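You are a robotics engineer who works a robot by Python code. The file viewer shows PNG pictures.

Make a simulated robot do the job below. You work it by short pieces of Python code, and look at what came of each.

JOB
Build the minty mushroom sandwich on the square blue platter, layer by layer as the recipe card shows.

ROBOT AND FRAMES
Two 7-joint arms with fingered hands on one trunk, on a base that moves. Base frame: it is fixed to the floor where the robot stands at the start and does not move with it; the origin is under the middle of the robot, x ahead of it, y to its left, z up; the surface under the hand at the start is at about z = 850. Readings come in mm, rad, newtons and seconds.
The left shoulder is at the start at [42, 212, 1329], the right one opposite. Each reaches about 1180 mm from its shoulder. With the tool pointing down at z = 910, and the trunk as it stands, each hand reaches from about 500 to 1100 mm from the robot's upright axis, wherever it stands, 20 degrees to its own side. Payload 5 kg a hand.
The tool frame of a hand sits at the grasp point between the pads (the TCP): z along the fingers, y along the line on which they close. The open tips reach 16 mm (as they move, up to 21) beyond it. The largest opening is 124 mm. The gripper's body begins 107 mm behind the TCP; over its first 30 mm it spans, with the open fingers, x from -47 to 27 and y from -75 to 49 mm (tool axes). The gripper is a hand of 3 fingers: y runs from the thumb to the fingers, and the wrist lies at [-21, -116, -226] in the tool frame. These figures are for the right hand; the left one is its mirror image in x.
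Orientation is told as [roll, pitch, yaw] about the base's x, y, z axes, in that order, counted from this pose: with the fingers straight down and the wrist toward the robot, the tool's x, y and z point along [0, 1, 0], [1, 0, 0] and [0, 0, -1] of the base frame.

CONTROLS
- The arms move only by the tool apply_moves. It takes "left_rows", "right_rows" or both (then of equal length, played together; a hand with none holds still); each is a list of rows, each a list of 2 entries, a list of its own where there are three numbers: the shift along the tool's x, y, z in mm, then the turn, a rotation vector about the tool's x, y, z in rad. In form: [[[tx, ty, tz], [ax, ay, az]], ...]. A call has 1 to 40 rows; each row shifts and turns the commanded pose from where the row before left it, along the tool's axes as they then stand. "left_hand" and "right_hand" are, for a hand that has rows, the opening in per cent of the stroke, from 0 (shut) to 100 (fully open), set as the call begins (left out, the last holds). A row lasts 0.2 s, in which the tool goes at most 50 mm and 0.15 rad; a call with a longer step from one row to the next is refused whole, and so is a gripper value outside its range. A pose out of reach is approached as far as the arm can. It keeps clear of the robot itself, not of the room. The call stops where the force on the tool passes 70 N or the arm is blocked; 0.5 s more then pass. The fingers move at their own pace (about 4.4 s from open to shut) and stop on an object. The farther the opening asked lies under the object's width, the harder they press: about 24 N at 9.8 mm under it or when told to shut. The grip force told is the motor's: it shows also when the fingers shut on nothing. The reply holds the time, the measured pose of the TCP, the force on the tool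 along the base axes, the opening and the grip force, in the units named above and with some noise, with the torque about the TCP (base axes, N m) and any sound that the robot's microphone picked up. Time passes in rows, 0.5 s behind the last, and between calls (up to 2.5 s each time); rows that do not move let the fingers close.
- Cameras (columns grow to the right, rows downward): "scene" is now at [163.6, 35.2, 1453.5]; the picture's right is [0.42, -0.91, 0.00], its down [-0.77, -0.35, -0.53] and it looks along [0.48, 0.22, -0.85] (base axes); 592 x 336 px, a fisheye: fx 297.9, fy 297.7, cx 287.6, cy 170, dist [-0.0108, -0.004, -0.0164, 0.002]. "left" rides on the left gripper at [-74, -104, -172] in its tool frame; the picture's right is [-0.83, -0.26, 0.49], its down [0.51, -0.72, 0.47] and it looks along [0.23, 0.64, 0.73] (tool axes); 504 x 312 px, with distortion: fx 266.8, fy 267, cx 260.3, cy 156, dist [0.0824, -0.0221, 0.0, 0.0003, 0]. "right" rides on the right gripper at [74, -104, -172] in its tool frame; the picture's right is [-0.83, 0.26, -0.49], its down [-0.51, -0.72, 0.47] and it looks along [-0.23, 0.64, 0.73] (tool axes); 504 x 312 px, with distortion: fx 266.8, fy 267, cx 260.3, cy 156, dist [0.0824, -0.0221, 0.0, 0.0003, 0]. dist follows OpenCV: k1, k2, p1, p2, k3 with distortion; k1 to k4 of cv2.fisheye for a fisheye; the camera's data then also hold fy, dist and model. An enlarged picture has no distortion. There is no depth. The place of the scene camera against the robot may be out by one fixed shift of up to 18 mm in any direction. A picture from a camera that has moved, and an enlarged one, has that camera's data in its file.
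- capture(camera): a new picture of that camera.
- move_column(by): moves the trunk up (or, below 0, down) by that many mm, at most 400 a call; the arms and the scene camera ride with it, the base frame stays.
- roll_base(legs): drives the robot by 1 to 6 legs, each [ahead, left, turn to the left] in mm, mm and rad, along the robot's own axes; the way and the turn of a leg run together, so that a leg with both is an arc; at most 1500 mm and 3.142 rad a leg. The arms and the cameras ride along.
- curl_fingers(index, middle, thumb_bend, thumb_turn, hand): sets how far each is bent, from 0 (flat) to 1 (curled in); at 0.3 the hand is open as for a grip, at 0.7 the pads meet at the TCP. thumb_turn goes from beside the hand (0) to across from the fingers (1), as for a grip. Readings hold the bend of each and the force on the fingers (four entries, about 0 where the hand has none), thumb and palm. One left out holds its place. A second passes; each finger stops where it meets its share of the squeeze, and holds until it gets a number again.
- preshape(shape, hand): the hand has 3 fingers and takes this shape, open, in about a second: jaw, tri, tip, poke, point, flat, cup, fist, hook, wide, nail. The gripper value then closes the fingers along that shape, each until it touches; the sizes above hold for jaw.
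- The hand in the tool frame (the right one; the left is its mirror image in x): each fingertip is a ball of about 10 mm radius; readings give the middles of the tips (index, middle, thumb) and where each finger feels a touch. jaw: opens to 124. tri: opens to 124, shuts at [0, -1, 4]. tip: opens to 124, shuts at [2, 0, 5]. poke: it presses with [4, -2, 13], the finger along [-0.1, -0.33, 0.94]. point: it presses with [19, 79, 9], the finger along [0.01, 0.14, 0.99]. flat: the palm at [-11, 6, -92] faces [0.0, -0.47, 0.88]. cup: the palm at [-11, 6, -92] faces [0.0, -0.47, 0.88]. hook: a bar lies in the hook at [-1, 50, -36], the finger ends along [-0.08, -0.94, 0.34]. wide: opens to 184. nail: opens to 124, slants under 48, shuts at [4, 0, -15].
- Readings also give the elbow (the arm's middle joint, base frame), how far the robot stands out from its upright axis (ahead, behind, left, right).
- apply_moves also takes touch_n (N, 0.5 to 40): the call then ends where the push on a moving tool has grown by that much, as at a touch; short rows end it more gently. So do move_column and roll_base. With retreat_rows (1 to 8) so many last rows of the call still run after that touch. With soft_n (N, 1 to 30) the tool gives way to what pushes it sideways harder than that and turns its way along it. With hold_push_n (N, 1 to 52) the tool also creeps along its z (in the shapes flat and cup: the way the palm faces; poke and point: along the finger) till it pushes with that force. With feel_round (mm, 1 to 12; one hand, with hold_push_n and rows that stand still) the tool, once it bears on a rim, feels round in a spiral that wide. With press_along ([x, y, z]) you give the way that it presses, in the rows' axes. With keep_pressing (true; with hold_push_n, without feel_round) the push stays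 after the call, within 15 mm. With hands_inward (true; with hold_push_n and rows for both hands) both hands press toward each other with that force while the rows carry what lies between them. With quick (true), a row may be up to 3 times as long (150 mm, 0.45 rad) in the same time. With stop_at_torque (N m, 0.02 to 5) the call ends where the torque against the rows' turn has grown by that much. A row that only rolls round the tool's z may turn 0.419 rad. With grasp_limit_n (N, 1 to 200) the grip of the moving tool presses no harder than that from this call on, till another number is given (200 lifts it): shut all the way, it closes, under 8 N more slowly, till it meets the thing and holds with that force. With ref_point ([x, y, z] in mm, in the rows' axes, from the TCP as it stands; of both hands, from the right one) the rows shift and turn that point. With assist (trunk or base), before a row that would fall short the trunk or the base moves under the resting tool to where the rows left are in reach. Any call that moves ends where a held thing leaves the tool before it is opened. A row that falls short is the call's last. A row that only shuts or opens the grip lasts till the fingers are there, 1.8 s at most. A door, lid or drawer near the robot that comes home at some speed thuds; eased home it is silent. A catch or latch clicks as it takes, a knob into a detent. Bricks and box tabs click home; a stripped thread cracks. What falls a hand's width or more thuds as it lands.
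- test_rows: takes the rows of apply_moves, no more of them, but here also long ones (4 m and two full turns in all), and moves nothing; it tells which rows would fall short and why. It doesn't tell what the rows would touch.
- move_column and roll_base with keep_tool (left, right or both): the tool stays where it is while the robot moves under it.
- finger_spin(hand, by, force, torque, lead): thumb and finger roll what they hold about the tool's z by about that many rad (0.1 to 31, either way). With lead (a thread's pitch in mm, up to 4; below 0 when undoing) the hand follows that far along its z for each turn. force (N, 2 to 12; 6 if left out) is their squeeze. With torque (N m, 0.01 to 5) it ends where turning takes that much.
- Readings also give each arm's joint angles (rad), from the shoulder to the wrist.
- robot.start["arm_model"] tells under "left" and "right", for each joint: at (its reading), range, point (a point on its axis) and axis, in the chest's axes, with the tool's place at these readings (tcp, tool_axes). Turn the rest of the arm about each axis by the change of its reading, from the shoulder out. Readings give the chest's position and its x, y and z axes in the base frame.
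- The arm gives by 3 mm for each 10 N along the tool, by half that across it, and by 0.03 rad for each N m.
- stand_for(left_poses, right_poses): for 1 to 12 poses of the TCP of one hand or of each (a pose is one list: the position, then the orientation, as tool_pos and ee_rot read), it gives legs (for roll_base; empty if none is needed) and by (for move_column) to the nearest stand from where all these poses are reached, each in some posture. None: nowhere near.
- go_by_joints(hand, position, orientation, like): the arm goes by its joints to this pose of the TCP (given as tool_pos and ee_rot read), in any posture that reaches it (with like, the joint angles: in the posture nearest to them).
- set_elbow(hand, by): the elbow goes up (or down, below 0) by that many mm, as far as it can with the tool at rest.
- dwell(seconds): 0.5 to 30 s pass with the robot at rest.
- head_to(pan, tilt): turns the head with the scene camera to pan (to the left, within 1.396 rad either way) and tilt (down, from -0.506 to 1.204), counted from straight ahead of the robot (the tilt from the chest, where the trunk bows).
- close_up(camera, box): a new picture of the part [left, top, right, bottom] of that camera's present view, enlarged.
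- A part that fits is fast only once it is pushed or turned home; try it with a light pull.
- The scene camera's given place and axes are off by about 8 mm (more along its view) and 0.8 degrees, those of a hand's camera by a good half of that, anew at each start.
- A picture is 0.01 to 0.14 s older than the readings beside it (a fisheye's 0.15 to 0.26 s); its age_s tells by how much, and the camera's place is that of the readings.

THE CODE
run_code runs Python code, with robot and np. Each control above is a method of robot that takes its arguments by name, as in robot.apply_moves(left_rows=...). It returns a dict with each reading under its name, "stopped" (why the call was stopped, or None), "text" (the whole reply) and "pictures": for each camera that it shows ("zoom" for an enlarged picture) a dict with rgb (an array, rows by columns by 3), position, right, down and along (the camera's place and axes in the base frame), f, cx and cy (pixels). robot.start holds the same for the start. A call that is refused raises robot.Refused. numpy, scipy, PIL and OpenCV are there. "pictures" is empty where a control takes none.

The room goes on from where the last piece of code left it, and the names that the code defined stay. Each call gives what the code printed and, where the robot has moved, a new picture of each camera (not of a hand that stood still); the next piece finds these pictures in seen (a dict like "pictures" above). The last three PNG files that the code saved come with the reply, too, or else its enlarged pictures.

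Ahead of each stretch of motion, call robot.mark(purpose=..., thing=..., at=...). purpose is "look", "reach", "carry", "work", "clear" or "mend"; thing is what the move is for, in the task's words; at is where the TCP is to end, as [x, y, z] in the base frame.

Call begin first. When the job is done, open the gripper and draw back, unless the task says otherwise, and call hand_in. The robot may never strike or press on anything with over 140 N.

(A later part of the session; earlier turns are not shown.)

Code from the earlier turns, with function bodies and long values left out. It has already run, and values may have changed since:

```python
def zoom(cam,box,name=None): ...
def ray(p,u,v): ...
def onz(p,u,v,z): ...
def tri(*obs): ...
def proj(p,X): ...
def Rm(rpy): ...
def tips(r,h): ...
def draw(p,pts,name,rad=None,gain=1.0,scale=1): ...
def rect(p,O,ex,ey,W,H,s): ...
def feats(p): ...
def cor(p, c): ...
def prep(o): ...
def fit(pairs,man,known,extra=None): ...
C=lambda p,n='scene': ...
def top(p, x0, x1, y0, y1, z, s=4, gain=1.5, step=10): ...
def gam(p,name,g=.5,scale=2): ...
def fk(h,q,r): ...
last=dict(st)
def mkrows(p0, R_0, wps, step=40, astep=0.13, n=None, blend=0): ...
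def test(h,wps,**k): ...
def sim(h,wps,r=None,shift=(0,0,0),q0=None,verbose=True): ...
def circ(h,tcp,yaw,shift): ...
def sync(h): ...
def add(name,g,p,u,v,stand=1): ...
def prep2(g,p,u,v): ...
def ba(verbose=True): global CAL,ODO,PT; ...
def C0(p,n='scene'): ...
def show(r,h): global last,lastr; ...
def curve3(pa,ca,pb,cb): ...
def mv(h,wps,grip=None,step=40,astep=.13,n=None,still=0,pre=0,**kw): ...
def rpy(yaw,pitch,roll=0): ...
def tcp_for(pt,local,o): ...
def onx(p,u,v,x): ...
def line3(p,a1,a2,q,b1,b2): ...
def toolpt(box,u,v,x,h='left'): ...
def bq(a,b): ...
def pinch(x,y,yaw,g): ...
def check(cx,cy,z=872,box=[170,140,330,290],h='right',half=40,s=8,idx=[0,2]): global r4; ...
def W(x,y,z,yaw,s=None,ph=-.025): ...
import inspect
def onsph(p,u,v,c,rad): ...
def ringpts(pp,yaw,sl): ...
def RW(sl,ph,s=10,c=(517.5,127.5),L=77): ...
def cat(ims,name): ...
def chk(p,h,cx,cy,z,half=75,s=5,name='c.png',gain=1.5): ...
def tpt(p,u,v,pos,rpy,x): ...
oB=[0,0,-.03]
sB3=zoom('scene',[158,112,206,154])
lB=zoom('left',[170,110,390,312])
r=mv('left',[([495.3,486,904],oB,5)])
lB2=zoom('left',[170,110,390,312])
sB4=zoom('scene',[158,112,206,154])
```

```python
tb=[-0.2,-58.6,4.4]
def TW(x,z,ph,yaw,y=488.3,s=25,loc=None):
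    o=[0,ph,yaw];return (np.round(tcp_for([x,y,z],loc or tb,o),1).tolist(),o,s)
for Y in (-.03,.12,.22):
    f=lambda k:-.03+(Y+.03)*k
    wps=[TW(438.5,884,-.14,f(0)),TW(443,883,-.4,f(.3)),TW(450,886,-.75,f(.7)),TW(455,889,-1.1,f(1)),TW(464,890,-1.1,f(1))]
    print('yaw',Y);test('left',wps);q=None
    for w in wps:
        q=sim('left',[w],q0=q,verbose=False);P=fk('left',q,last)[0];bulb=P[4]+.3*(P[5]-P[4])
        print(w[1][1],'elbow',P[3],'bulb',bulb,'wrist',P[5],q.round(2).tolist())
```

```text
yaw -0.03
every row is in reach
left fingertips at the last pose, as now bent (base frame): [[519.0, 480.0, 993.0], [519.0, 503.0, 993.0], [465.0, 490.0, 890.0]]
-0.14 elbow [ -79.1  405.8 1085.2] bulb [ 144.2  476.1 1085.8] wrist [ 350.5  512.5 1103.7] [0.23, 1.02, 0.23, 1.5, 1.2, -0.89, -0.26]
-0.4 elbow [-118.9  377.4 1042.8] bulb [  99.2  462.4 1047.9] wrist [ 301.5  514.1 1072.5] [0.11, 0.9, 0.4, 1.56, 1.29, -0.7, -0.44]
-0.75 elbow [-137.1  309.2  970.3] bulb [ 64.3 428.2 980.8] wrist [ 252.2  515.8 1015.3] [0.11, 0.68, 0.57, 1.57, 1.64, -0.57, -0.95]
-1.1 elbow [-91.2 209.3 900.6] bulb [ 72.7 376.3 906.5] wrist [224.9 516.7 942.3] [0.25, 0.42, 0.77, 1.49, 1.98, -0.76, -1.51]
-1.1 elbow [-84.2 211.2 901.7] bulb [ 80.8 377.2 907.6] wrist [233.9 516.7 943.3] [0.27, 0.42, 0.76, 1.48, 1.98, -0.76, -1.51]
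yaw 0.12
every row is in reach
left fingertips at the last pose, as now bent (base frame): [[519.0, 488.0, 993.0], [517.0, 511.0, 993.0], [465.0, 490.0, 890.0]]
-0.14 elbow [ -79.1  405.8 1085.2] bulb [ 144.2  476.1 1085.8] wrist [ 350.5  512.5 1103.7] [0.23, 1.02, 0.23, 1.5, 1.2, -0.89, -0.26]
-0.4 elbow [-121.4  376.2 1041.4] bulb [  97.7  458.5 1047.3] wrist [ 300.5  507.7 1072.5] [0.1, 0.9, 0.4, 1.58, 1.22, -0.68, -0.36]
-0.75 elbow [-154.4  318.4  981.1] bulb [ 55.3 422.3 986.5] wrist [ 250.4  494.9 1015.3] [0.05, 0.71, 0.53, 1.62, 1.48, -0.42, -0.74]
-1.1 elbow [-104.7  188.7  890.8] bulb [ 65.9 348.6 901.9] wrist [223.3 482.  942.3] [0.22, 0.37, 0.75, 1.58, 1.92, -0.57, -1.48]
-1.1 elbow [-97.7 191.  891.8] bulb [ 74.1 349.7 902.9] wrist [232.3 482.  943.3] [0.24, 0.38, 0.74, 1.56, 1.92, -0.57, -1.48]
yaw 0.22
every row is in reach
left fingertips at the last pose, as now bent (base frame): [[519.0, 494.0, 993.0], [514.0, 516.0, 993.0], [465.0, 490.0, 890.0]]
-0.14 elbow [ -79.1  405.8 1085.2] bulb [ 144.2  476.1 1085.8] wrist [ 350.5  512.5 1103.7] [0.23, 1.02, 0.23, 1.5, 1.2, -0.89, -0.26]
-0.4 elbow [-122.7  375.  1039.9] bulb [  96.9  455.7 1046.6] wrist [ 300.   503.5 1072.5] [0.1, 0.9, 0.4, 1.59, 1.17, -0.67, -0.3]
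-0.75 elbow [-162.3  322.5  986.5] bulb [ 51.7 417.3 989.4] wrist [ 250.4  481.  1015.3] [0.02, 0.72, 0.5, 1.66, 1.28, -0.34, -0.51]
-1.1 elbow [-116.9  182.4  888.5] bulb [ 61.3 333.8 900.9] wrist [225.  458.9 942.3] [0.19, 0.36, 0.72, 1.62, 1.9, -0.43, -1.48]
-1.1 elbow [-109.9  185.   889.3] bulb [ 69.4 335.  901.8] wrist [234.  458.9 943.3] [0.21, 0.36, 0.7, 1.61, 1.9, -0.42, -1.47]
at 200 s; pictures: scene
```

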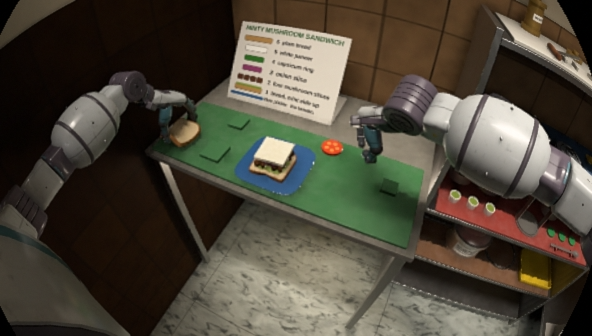

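```python
Y=.08;f=lambda k:-.03+(Y+.03)*k
wps=[TW(438.5,885,-.14,f(0),487.3,8),TW(443,884,-.4,f(.3),487),TW(449.5,887,-.75,f(.7),486.5),TW(455,890,-1.1,f(1),486)]
robot.mark(purpose='reach',thing='plain bread',at=wps[-1][0])
r=mv('left',wps,astep=.09)
print(tips(last,'left'))
lB2=zoom('left',[170,130,400,312]);gam(lB2,'a.png',.6,2)
sB4=zoom('scene',[150,112,210,162]);gam(sB4,'b.png',.55,2)
```

```text
t: 202.7 | tool_pos: [479.0, 489.9, 943.9] | ee_rot: [0.004, -1.097, 0.078] | force: [-0.7, 0.1, 0.7] | ft_torque: [0.04, 0.01, 0.0] | gripper_width: 101.3 | grasp_force: 0.1 | shape: fingers | bend: [0.39, 0.39, 0.38, 0.98] | finger forces: [0.0, 0.0, 0.1, 0.1, 0.1, 0.0] | fingertips: [[-8.0, 57.8, 5.4], [15.5, 57.8, 5.0], [-0.2, -58.6, 4.4]] | joint angles: [0.237, 0.377, 0.757, 1.553, 1.92, -0.623, -1.482] | elbow: [-100.6, 191.8, 896.3] | stands out: [795.0, 260.0, 767.0, 420.0] | chest position: [-118.7, -218.5, 1335.5] | stops so far: 1
[[510.7 484.4 992.9]
 [508.5 507.8 993.1]
 [456.3 487.9 889.7]]
at 203 s; pictures: scene, left, a.png, b.png
```

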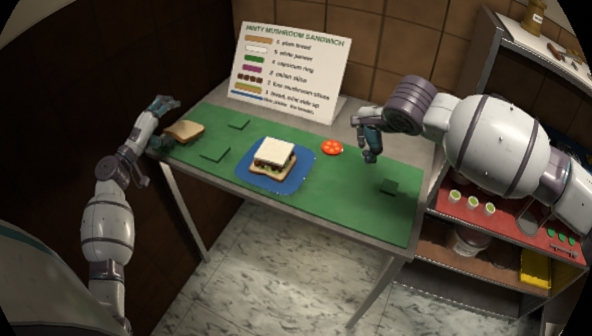

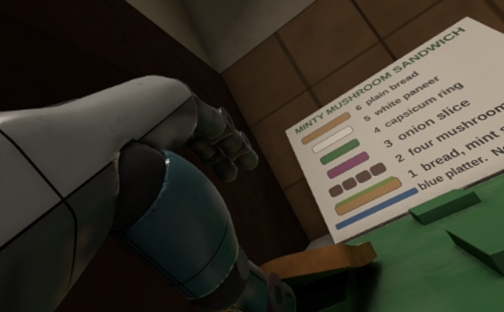

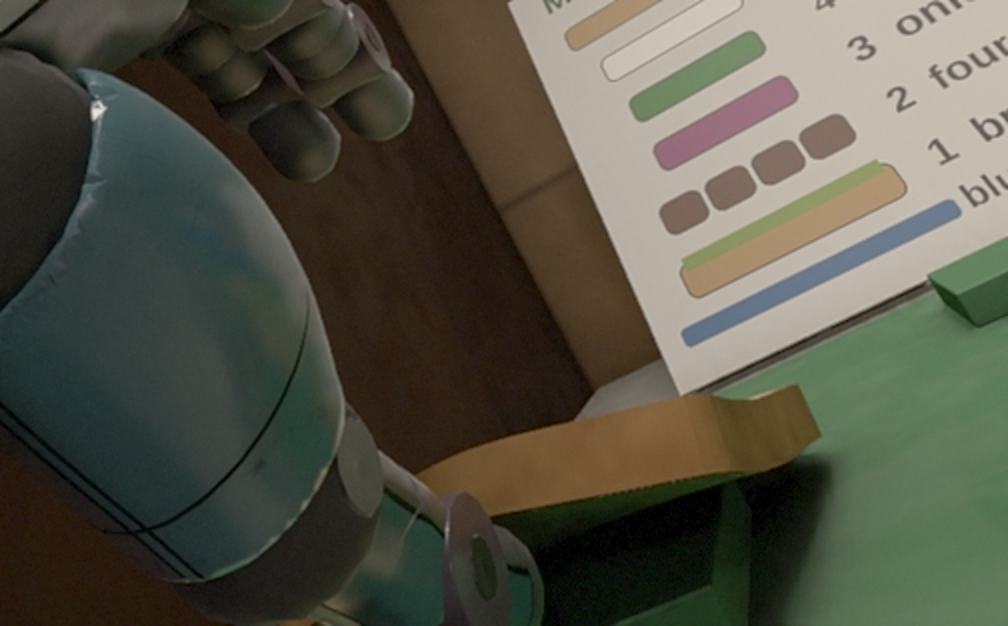

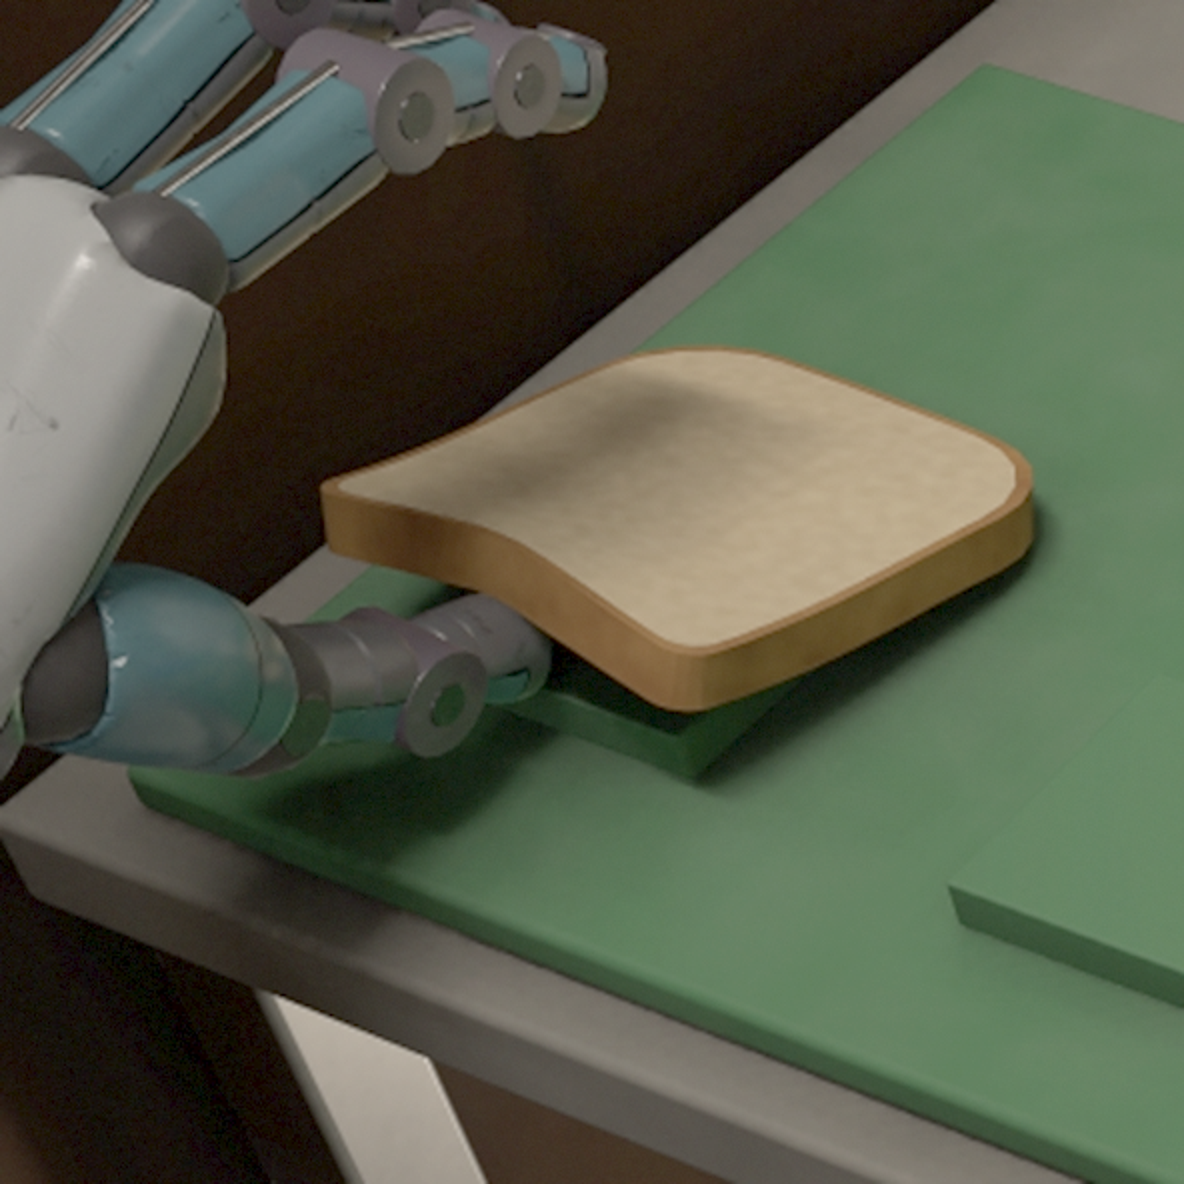

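```python
i1=top(C(sB4,'scene1'),420,600,400,580,887,3.5,2.2)
wps=[TW(475,889.5,-1.22,Y,484.5,12)]
r=mv('left',wps,astep=.09)
print(tips(last,'left'))
lB2=zoom('left',[170,130,400,312]);gam(lB2,'a.png',.6,1)
sB4=zoom('scene',[150,112,210,162]);gam(sB4,'b.png',.55,2)
cat([i1,top(C(sB4,'scene1'),420,600,400,580,887,3.5,2.2)],'c.png')
```

```text
t: 203.6 | tool_pos: [492.7, 487.0, 943.9] | ee_rot: [-0.002, -1.214, 0.081] | force: [-1.1, -0.2, 1.4] | ft_torque: [0.01, 0.02, 0.03] | gripper_width: 101.3 | grasp_force: 0.0 | shape: fingers | bend: [0.39, 0.39, 0.38, 0.98] | finger forces: [0.0, 0.1, 0.1, 0.1, 0.0, 0.1] | fingertips: [[-8.0, 57.8, 5.4], [15.5, 57.8, 5.0], [-0.2, -58.6, 4.4]] | joint angles: [0.337, 0.304, 0.819, 1.478, 2.018, -0.73, -1.665] | elbow: [-59.2, 159.1, 881.5] | stands out: [795.0, 260.0, 764.0, 421.0] | chest position: [-118.2, -218.8, 1335.4] | stops so far: 1
[[518.5 481.1 996.2]
 [516.3 504.5 996.3]
 [476.4 485.5 887.5]]
at 204 s; pictures: scene, left, a.png, b.png, c.png
```

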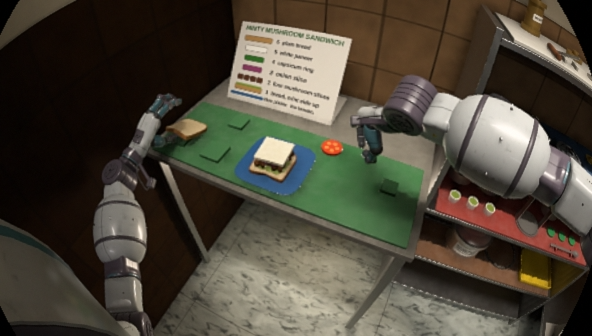

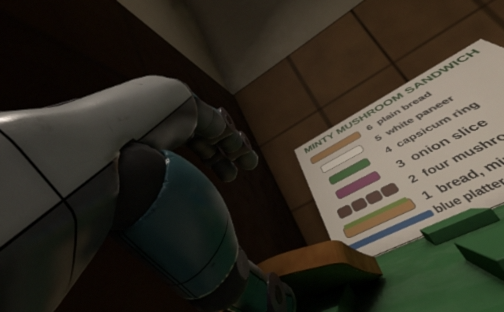

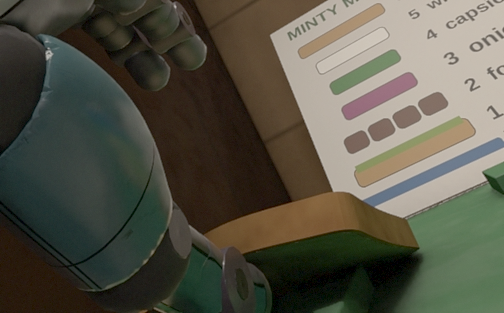

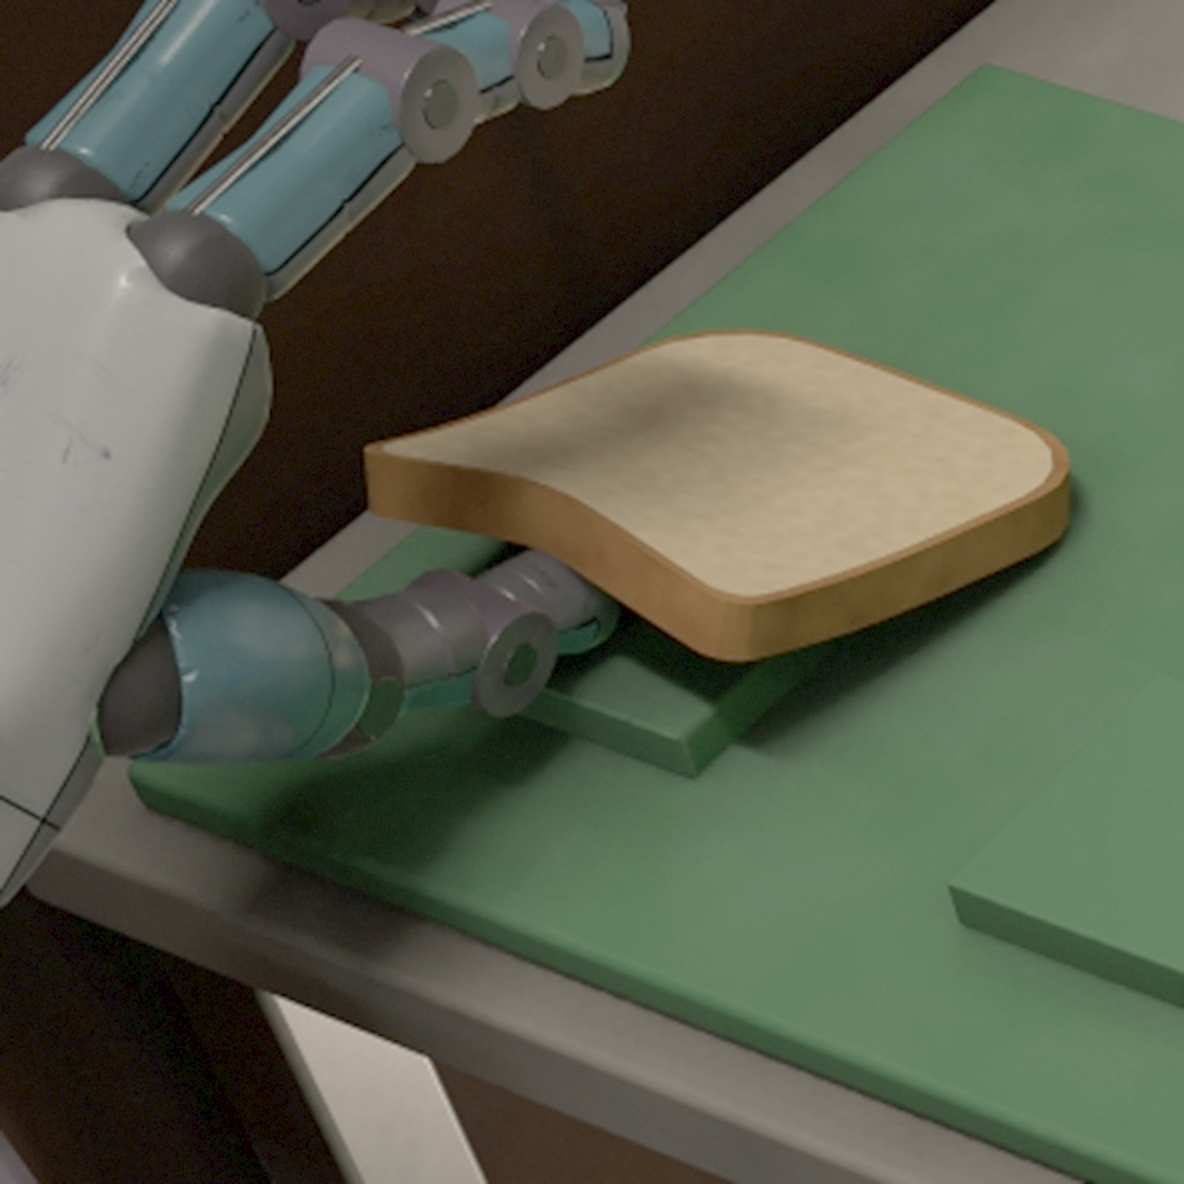

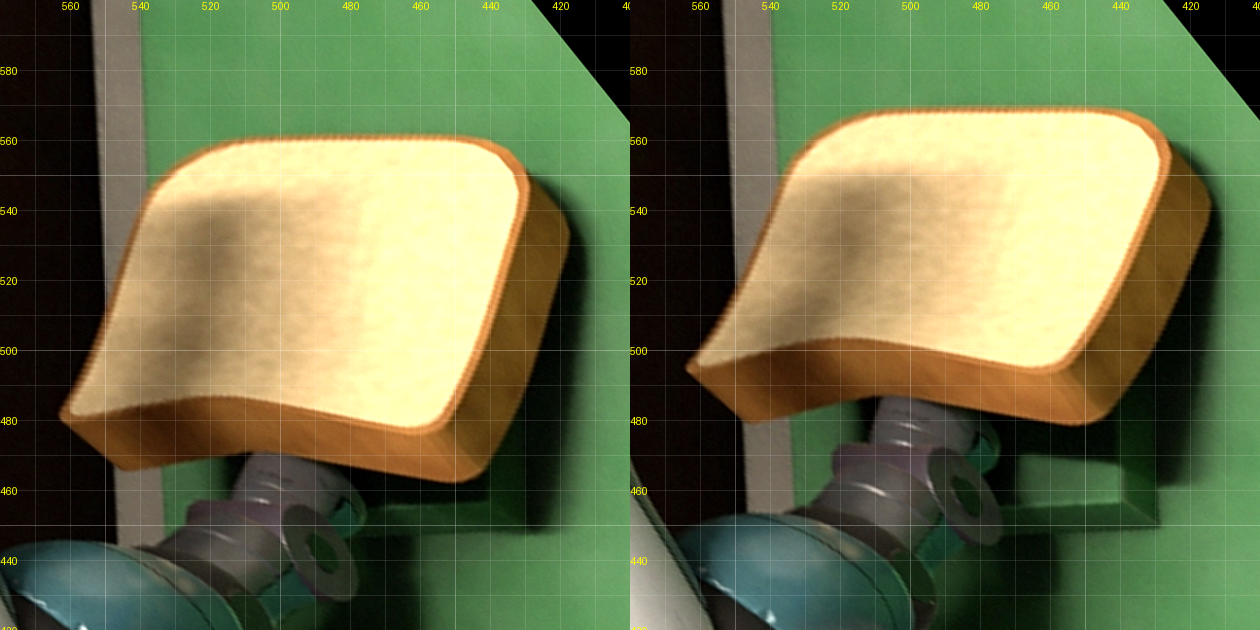

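```python
i1=top(C(sB4,'scene1'),440,620,400,580,900,3.5,2.2)
wps=[TW(496,889.5,-1.22,Y,484.5,30)]
r=mv('left',wps,astep=.09)
print(tips(last,'left'))
lB2=zoom('left',[170,130,400,312]);gam(lB2,'a.png',.6,1)
sB4=zoom('scene',[155,108,215,158]);gam(sB4,'b.png',.55,2)
cat([i1,top(C(sB4,'scene1'),440,620,400,580,900,3.5,2.2)],'c.png')
```

```text
t: 204.3 | tool_pos: [513.3, 487.8, 945.8] | ee_rot: [-0.002, -1.219, 0.08] | force: [0.1, -0.2, -0.6] | ft_torque: [0.04, 0.0, 0.03] | gripper_width: 101.4 | grasp_force: 0.0 | shape: fingers | bend: [0.39, 0.39, 0.38, 0.98] | finger forces: [0.1, 0.0, 0.0, 0.1, 0.0, 0.0] | fingertips: [[-8.0, 57.8, 5.4], [15.5, 57.8, 5.0], [-0.2, -58.6, 4.4]] | joint angles: [0.379, 0.312, 0.803, 1.438, 2.007, -0.73, -1.677] | elbow: [-38.9, 163.8, 883.6] | stands out: [794.0, 260.0, 766.0, 421.0] | chest position: [-119.0, -218.7, 1335.4] | stops so far: 1
[[538.8 481.8 998.2]
 [536.6 505.2 998.3]
 [497.3 486.3 889.3]]
at 204 s; pictures: scene, left, a.png, b.png, c.png
```

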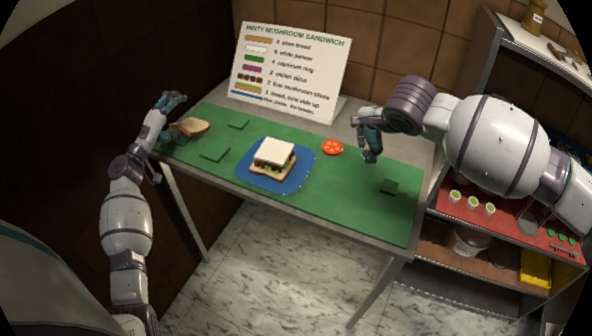

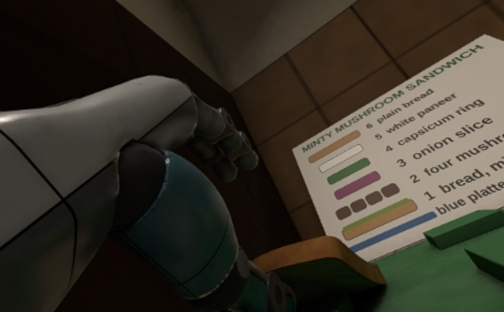

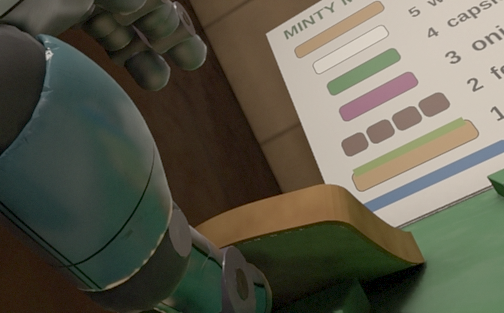

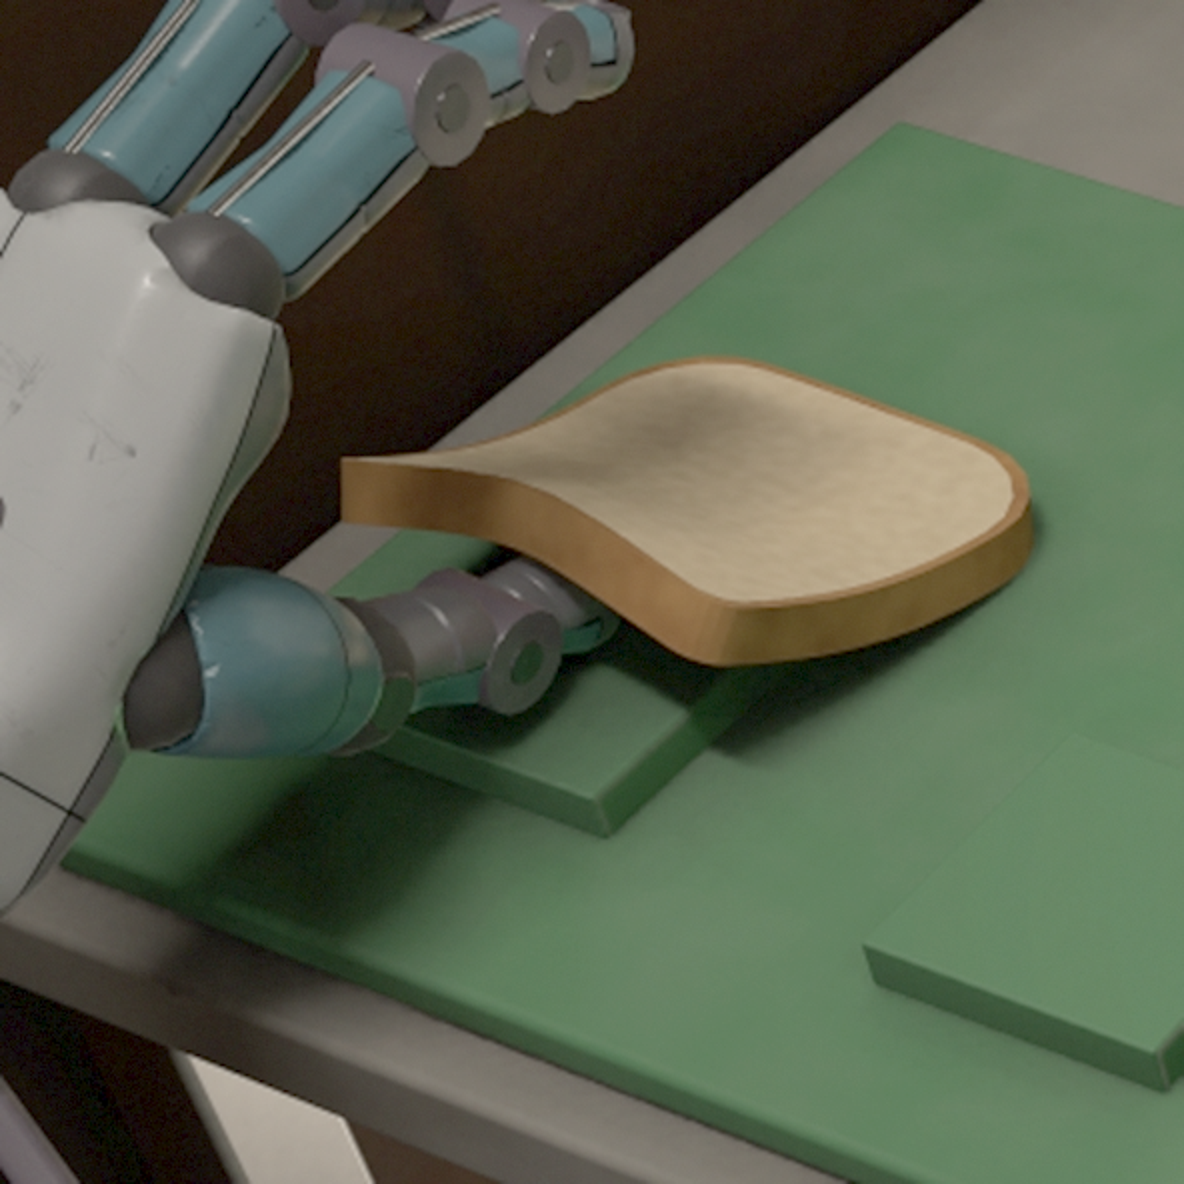

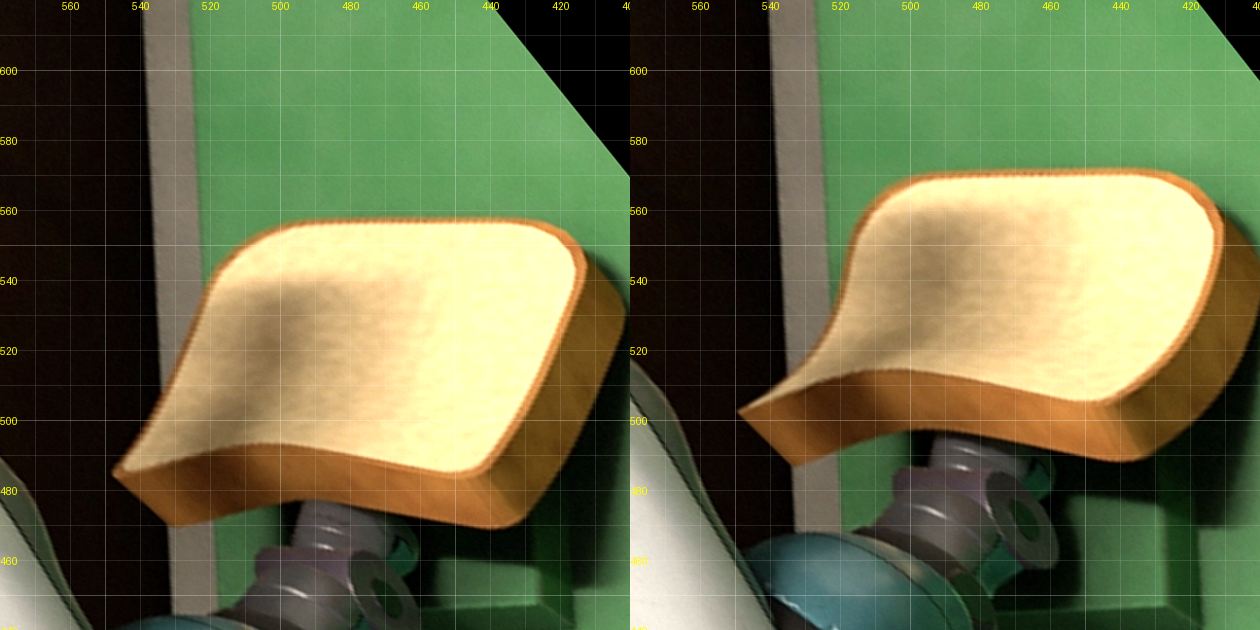

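```python
wps=[TW(497,892,-1.15,Y,484.5,30,loc=[0,-49,3.8])]
r=mv('left',wps,grip=42,n=3,pre=1,grasp_limit_n=9)
print(tips(last,'left'))
```

```text
t: 206.2 | tool_pos: [515.4, 487.5, 935.0] | ee_rot: [0.004, -1.149, 0.077] | force: [0.8, -0.5, 0.4] | ft_torque: [0.0, 0.0, -0.02] | gripper_width: 76.4 | grasp_force: 0.0 | shape: wide | bend: [0.45, 0.45, 0.46, 0.99] | finger forces: [0.0, 0.1, 0.0, 0.1, 0.1, 0.0] | fingertips: [[-8.7, 48.0, 5.7], [14.8, 49.6, 5.2], [-0.2, -49.8, 2.5]] | joint angles: [0.339, 0.351, 0.754, 1.459, 1.969, -0.665, -1.606] | elbow: [-55.7, 180.1, 890.8] | stands out: [795.0, 260.0, 762.0, 421.0] | chest position: [-117.2, -218.3, 1334.4] | stops so far: 1
[[540.9 480.8 976.4]
 [539.2 504.2 978.1]
 [497.4 485.9 888.5]]
at 206 s; pictures: scene, left
```

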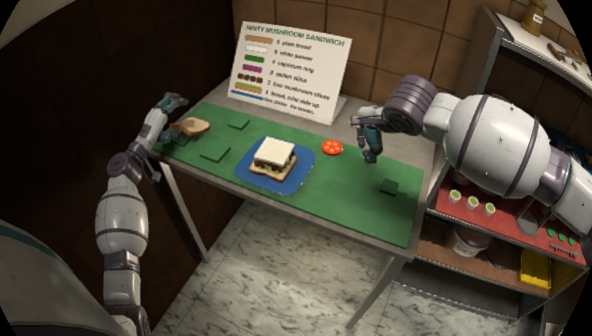

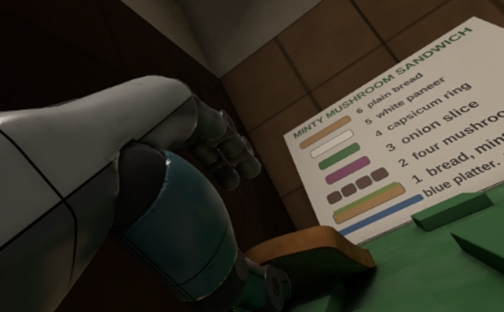

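```python
wps=[TW(499,896,-1.0,Y,484.5,30,loc=[0,-22,3.6])]
r=mv('left',wps,grip=12,n=8,pre=1)
print(tips(last,'left'))
lB2=zoom('left',[170,130,400,312]);gam(lB2,'a.png',.6,2)
sB4=zoom('scene',[155,108,215,158]);gam(sB4,'b.png',.55,2)
```

```text
t: 210.0 | tool_pos: [509.8, 487.7, 916.4] | ee_rot: [-0.009, -0.999, 0.089] | force: [0.0, -0.3, 0.4] | ft_torque: [-0.01, 0.0, -0.01] | gripper_width: 21.1 | grasp_force: 0.0 | shape: wide | bend: [0.62, 0.63, 0.63, 1.0] | finger forces: [0.0, 0.1, 0.0, 0.0, 0.0, 0.1] | fingertips: [[-7.6, 20.3, 5.3], [15.1, 20.9, 5.1], [0.0, -20.9, 5.1]] | joint angles: [0.25, 0.44, 0.66, 1.504, 1.836, -0.55, -1.384] | elbow: [-90.8, 216.1, 904.3] | stands out: [795.0, 260.0, 768.0, 421.0] | chest position: [-117.4, -218.1, 1334.5] | stops so far: 1
[[525.8 481.5 930.6]
 [524.1 504.1 931.1]
 [502.8 487.  896.1]]
at 210 s; pictures: scene, left, a.png, b.png
```

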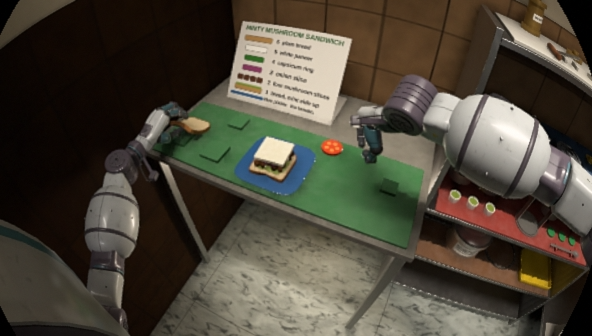

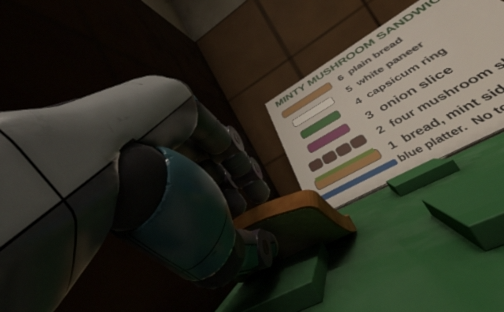

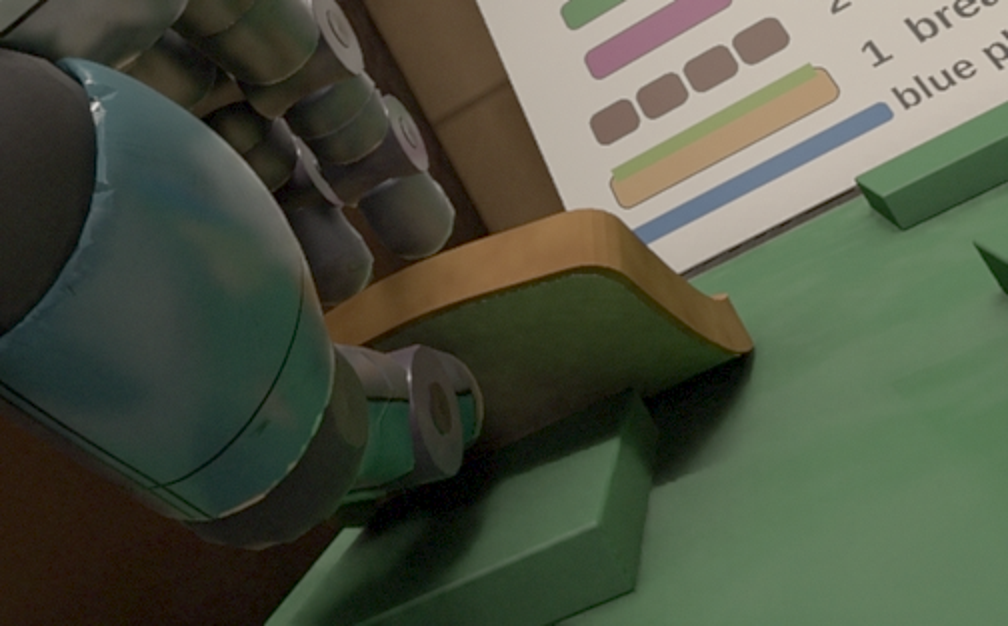

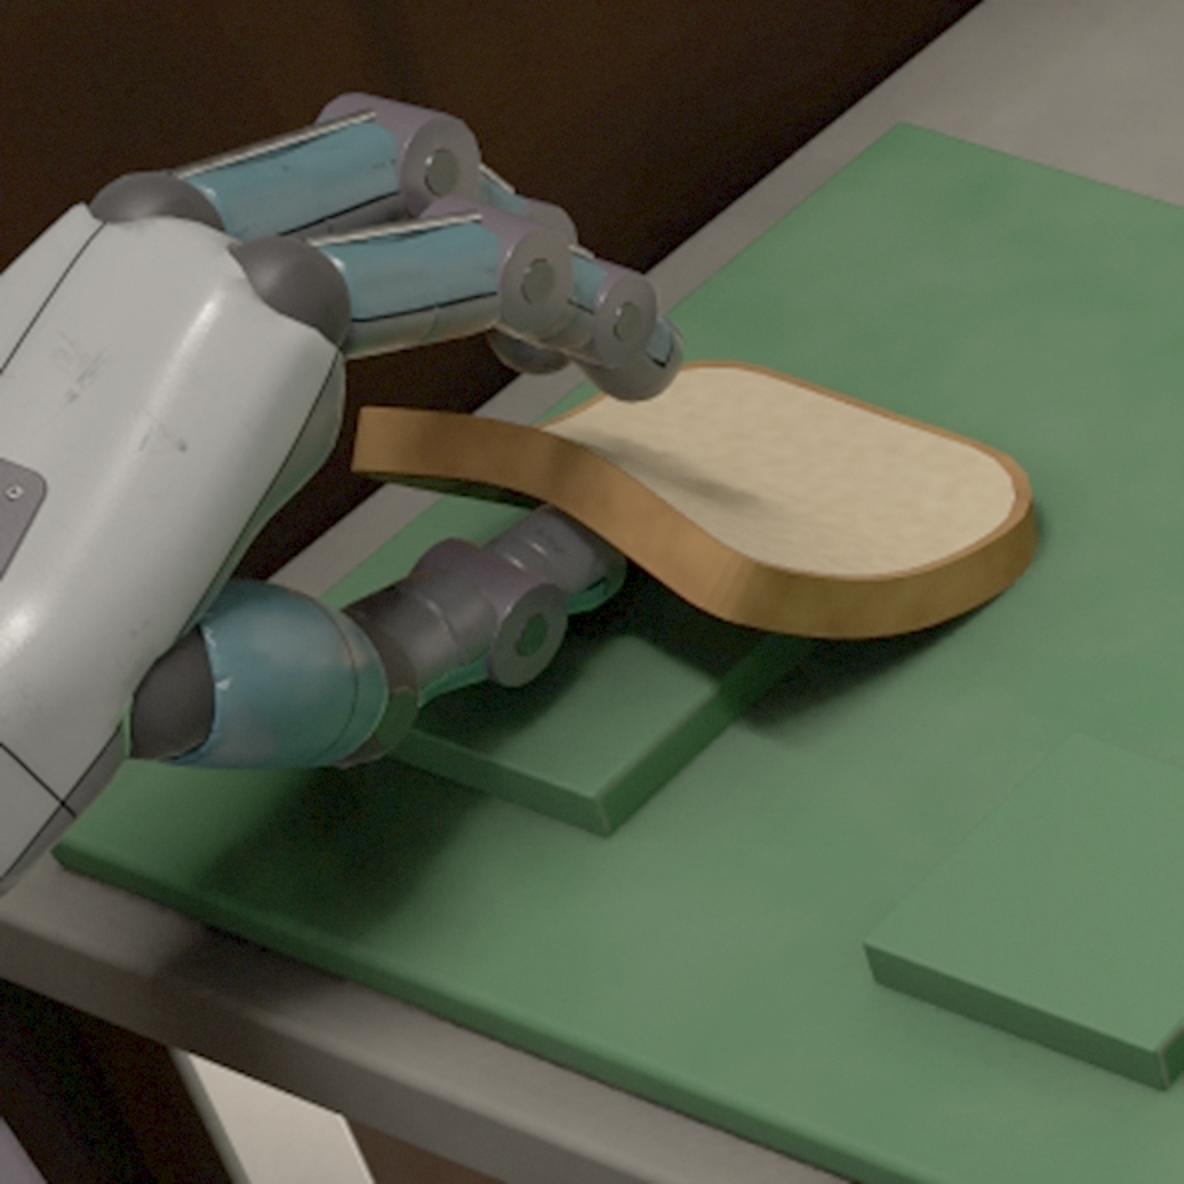

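```python
c4=C(sB4,'scene1')
def ony(p,u,v,y):
    o,d=ray(p,u,v);return o+d*(y-o[1])/d[1]
cl_=C(lB2,'left')
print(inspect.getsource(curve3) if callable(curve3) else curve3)
def edge(sp,lp):
    sp=np.array(sp)/2;lp=np.array(lp)/2
    S=np.concatenate([np.linspace(a,b,30) for a,b in zip(sp[:-1],sp[1:])])
    for l in lp:
        res=[tri((c4,*s),(cl_,*l)) for s in S];i=np.argmin([e[0] for X,e in res]);print(res[i][0],round(res[i][1][0],2))
print('bottom');edge([(355,470),(450,478),(520,492),(570,515),(620,550),(690,603),(740,625)],[(370,345),(410,322),(470,297),(540,272)])
print('top');edge([(362,407),(450,412),(530,427),(590,448),(640,485),(700,530),(760,562)],[(335,303),(370,285),(410,264),(470,240),(540,217)])
```

```text
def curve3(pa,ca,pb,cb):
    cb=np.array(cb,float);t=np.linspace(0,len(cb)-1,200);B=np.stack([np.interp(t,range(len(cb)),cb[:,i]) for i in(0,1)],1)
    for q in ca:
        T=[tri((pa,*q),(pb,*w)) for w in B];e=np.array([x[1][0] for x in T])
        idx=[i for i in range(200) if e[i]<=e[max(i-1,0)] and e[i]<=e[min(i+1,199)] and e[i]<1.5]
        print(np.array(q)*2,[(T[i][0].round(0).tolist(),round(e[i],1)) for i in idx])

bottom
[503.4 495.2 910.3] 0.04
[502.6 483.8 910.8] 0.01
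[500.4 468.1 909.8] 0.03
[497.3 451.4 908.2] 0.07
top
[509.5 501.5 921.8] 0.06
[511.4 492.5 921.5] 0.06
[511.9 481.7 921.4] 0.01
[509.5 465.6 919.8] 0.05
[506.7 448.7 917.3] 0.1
at 210 s; pictures: none, as the robot has not moved
```

```python
r=mv('left',[TW(505,891,-.8,Y,484.5,30,loc=[0,-20.9,5.1])],astep=.07)
print(tips(last,'left'))
r=mv('left',[TW(506,893,-.8,Y,484.5,30,loc=[0,-14.5,5.1])],grip=4,n=3,pre=1,still=2)
print(tips(last,'left'))
lB2=zoom('left',[170,130,400,312]);gam(lB2,'a.png',.6,2)
sB4=zoom('scene',[155,108,215,158]);gam(sB4,'b.png',.55,2)
```

```text
t: 211.0 | tool_pos: [517.4, 487.0, 908.8] | ee_rot: [-0.006, -0.797, 0.09] | force: [-0.1, -0.4, 0.2] | ft_torque: [0.02, 0.0, -0.02] | gripper_width: 21.1 | grasp_force: 0.0 | shape: wide | bend: [0.62, 0.63, 0.63, 1.0] | finger forces: [0.1, 0.0, 0.0, 0.0, 0.0, 0.0] | fingertips: [[-7.6, 20.3, 5.3], [15.1, 20.9, 5.1], [0.0, -20.9, 5.1]] | joint angles: [0.14, 0.663, 0.476, 1.546, 1.569, -0.389, -0.899] | elbow: [-129.0, 300.7, 962.3] | stands out: [795.0, 260.0, 777.0, 421.0] | chest position: [-117.1, -218.0, 1334.5] | stops so far: 1
[[536.  481.  919.6]
 [534.3 503.7 920.1]
 [506.5 486.  890.3]]
t: 213.1 | tool_pos: [514.2, 488.4, 905.6] | ee_rot: [-0.005, -0.797, 0.087] | force: [-0.3, -0.7, 0.2] | mean force: [-0.13, -0.2, 0.25] | ft_torque: [0.01, -0.01, -0.01] | gripper_width: 7.0 | grasp_force: 1.3 | shape: wide | bend: [0.7, 0.69, 0.68, 1.0] | finger forces: [0.0, 0.0, 0.1, 0.0, 0.0, 0.0] | fingertips: [[-8.2, 10.3, 3.8], [14.4, 12.0, 3.3], [0.3, -12.6, 3.3]] | joint angles: [0.133, 0.656, 0.483, 1.548, 1.578, -0.393, -0.915] | elbow: [-128.3, 297.4, 960.3] | stands out: [795.0, 260.0, 776.0, 421.0] | chest position: [-117.2, -218.3, 1334.5] | stops so far: 1
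[[524.8 481.1 910.3]
 [523.7 503.7 911.8]
 [507.8 488.1 894.3]]
at 213 s; pictures: scene, left, a.png, b.png
```

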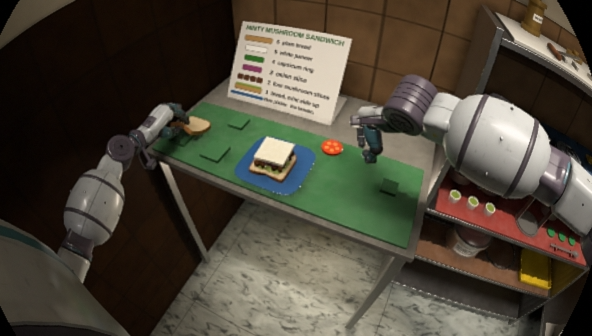

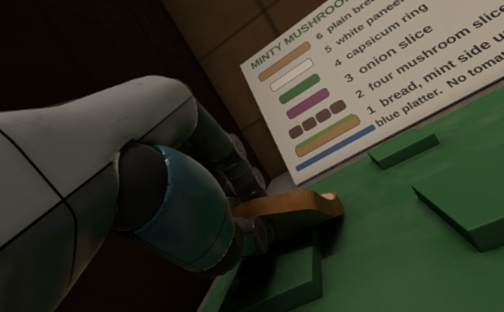

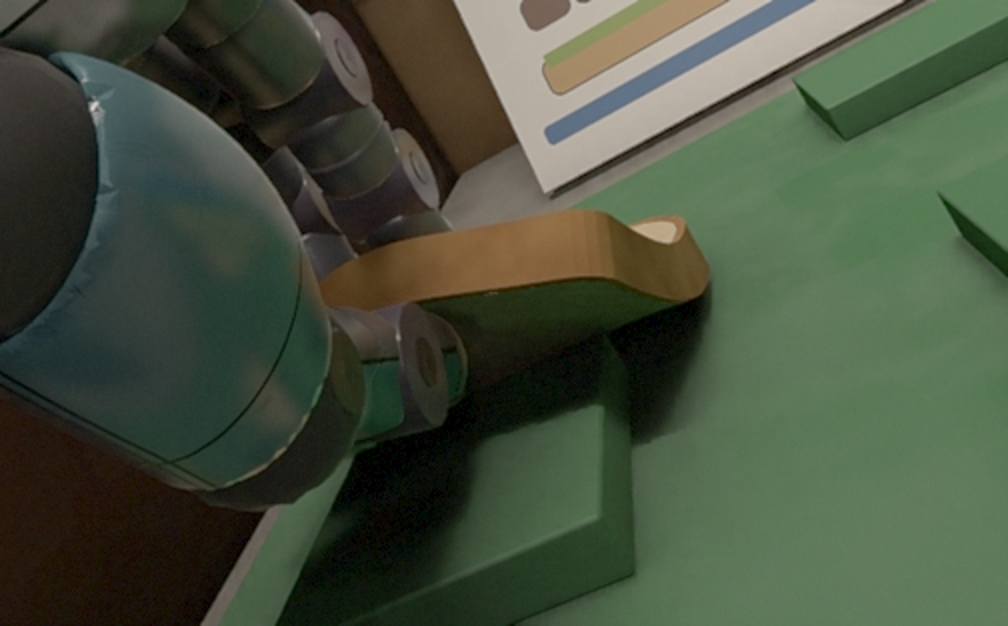

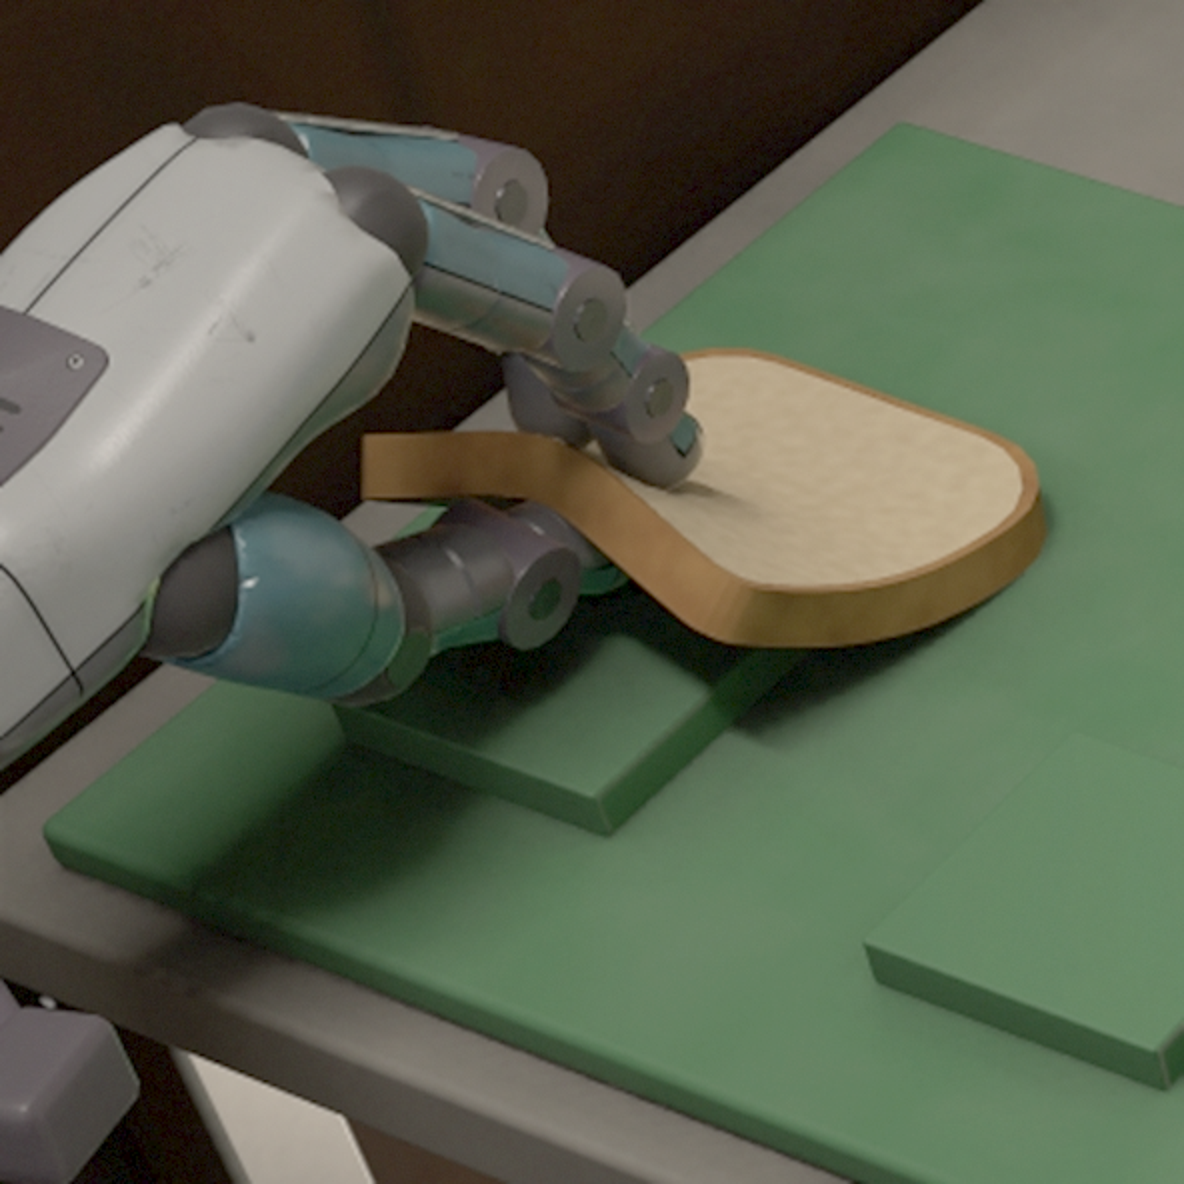

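```python
robot.mark(purpose='carry',thing='plain bread',at=[495,153,945])
oC=[0,-.8,.1]
r=mv('left',[([508,484,935],oC,8),([500,480,988],oC,10)])
print(tips(last,'left'))
lB2=zoom('left',[170,130,400,312]);gam(lB2,'a.png',.6,2)
sB4=zoom('scene',[145,90,215,155]);gam(sB4,'b.png',.55,1)
```

```text
t: 215.4 | tool_pos: [500.5, 481.1, 987.3] | ee_rot: [-0.002, -0.796, 0.103] | force: [0.1, 0.5, 0.4] | ft_torque: [-0.01, -0.02, 0.0] | gripper_width: 3.7 | grasp_force: 0.5 | shape: wide | bend: [0.7, 0.69, 0.68, 1.0] | finger forces: [0.0, 0.0, 0.0, 0.0, 0.0, 0.0] | fingertips: [[-9.3, 9.9, 5.1], [15.2, 11.5, 4.0], [0.3, -12.6, 3.3]] | joint angles: [0.066, 0.721, 0.548, 1.71, 1.286, -0.417, -0.511] | elbow: [-147.4, 322.2, 987.6] | stands out: [795.0, 260.0, 770.0, 421.0] | chest position: [-117.2, -218.3, 1334.5] | stops so far: 1
[[512.  472.9 990.8]
 [509.8 497.3 992.7]
 [494.  480.7 976. ]]
at 215 s; pictures: scene, left, a.png, b.png
```

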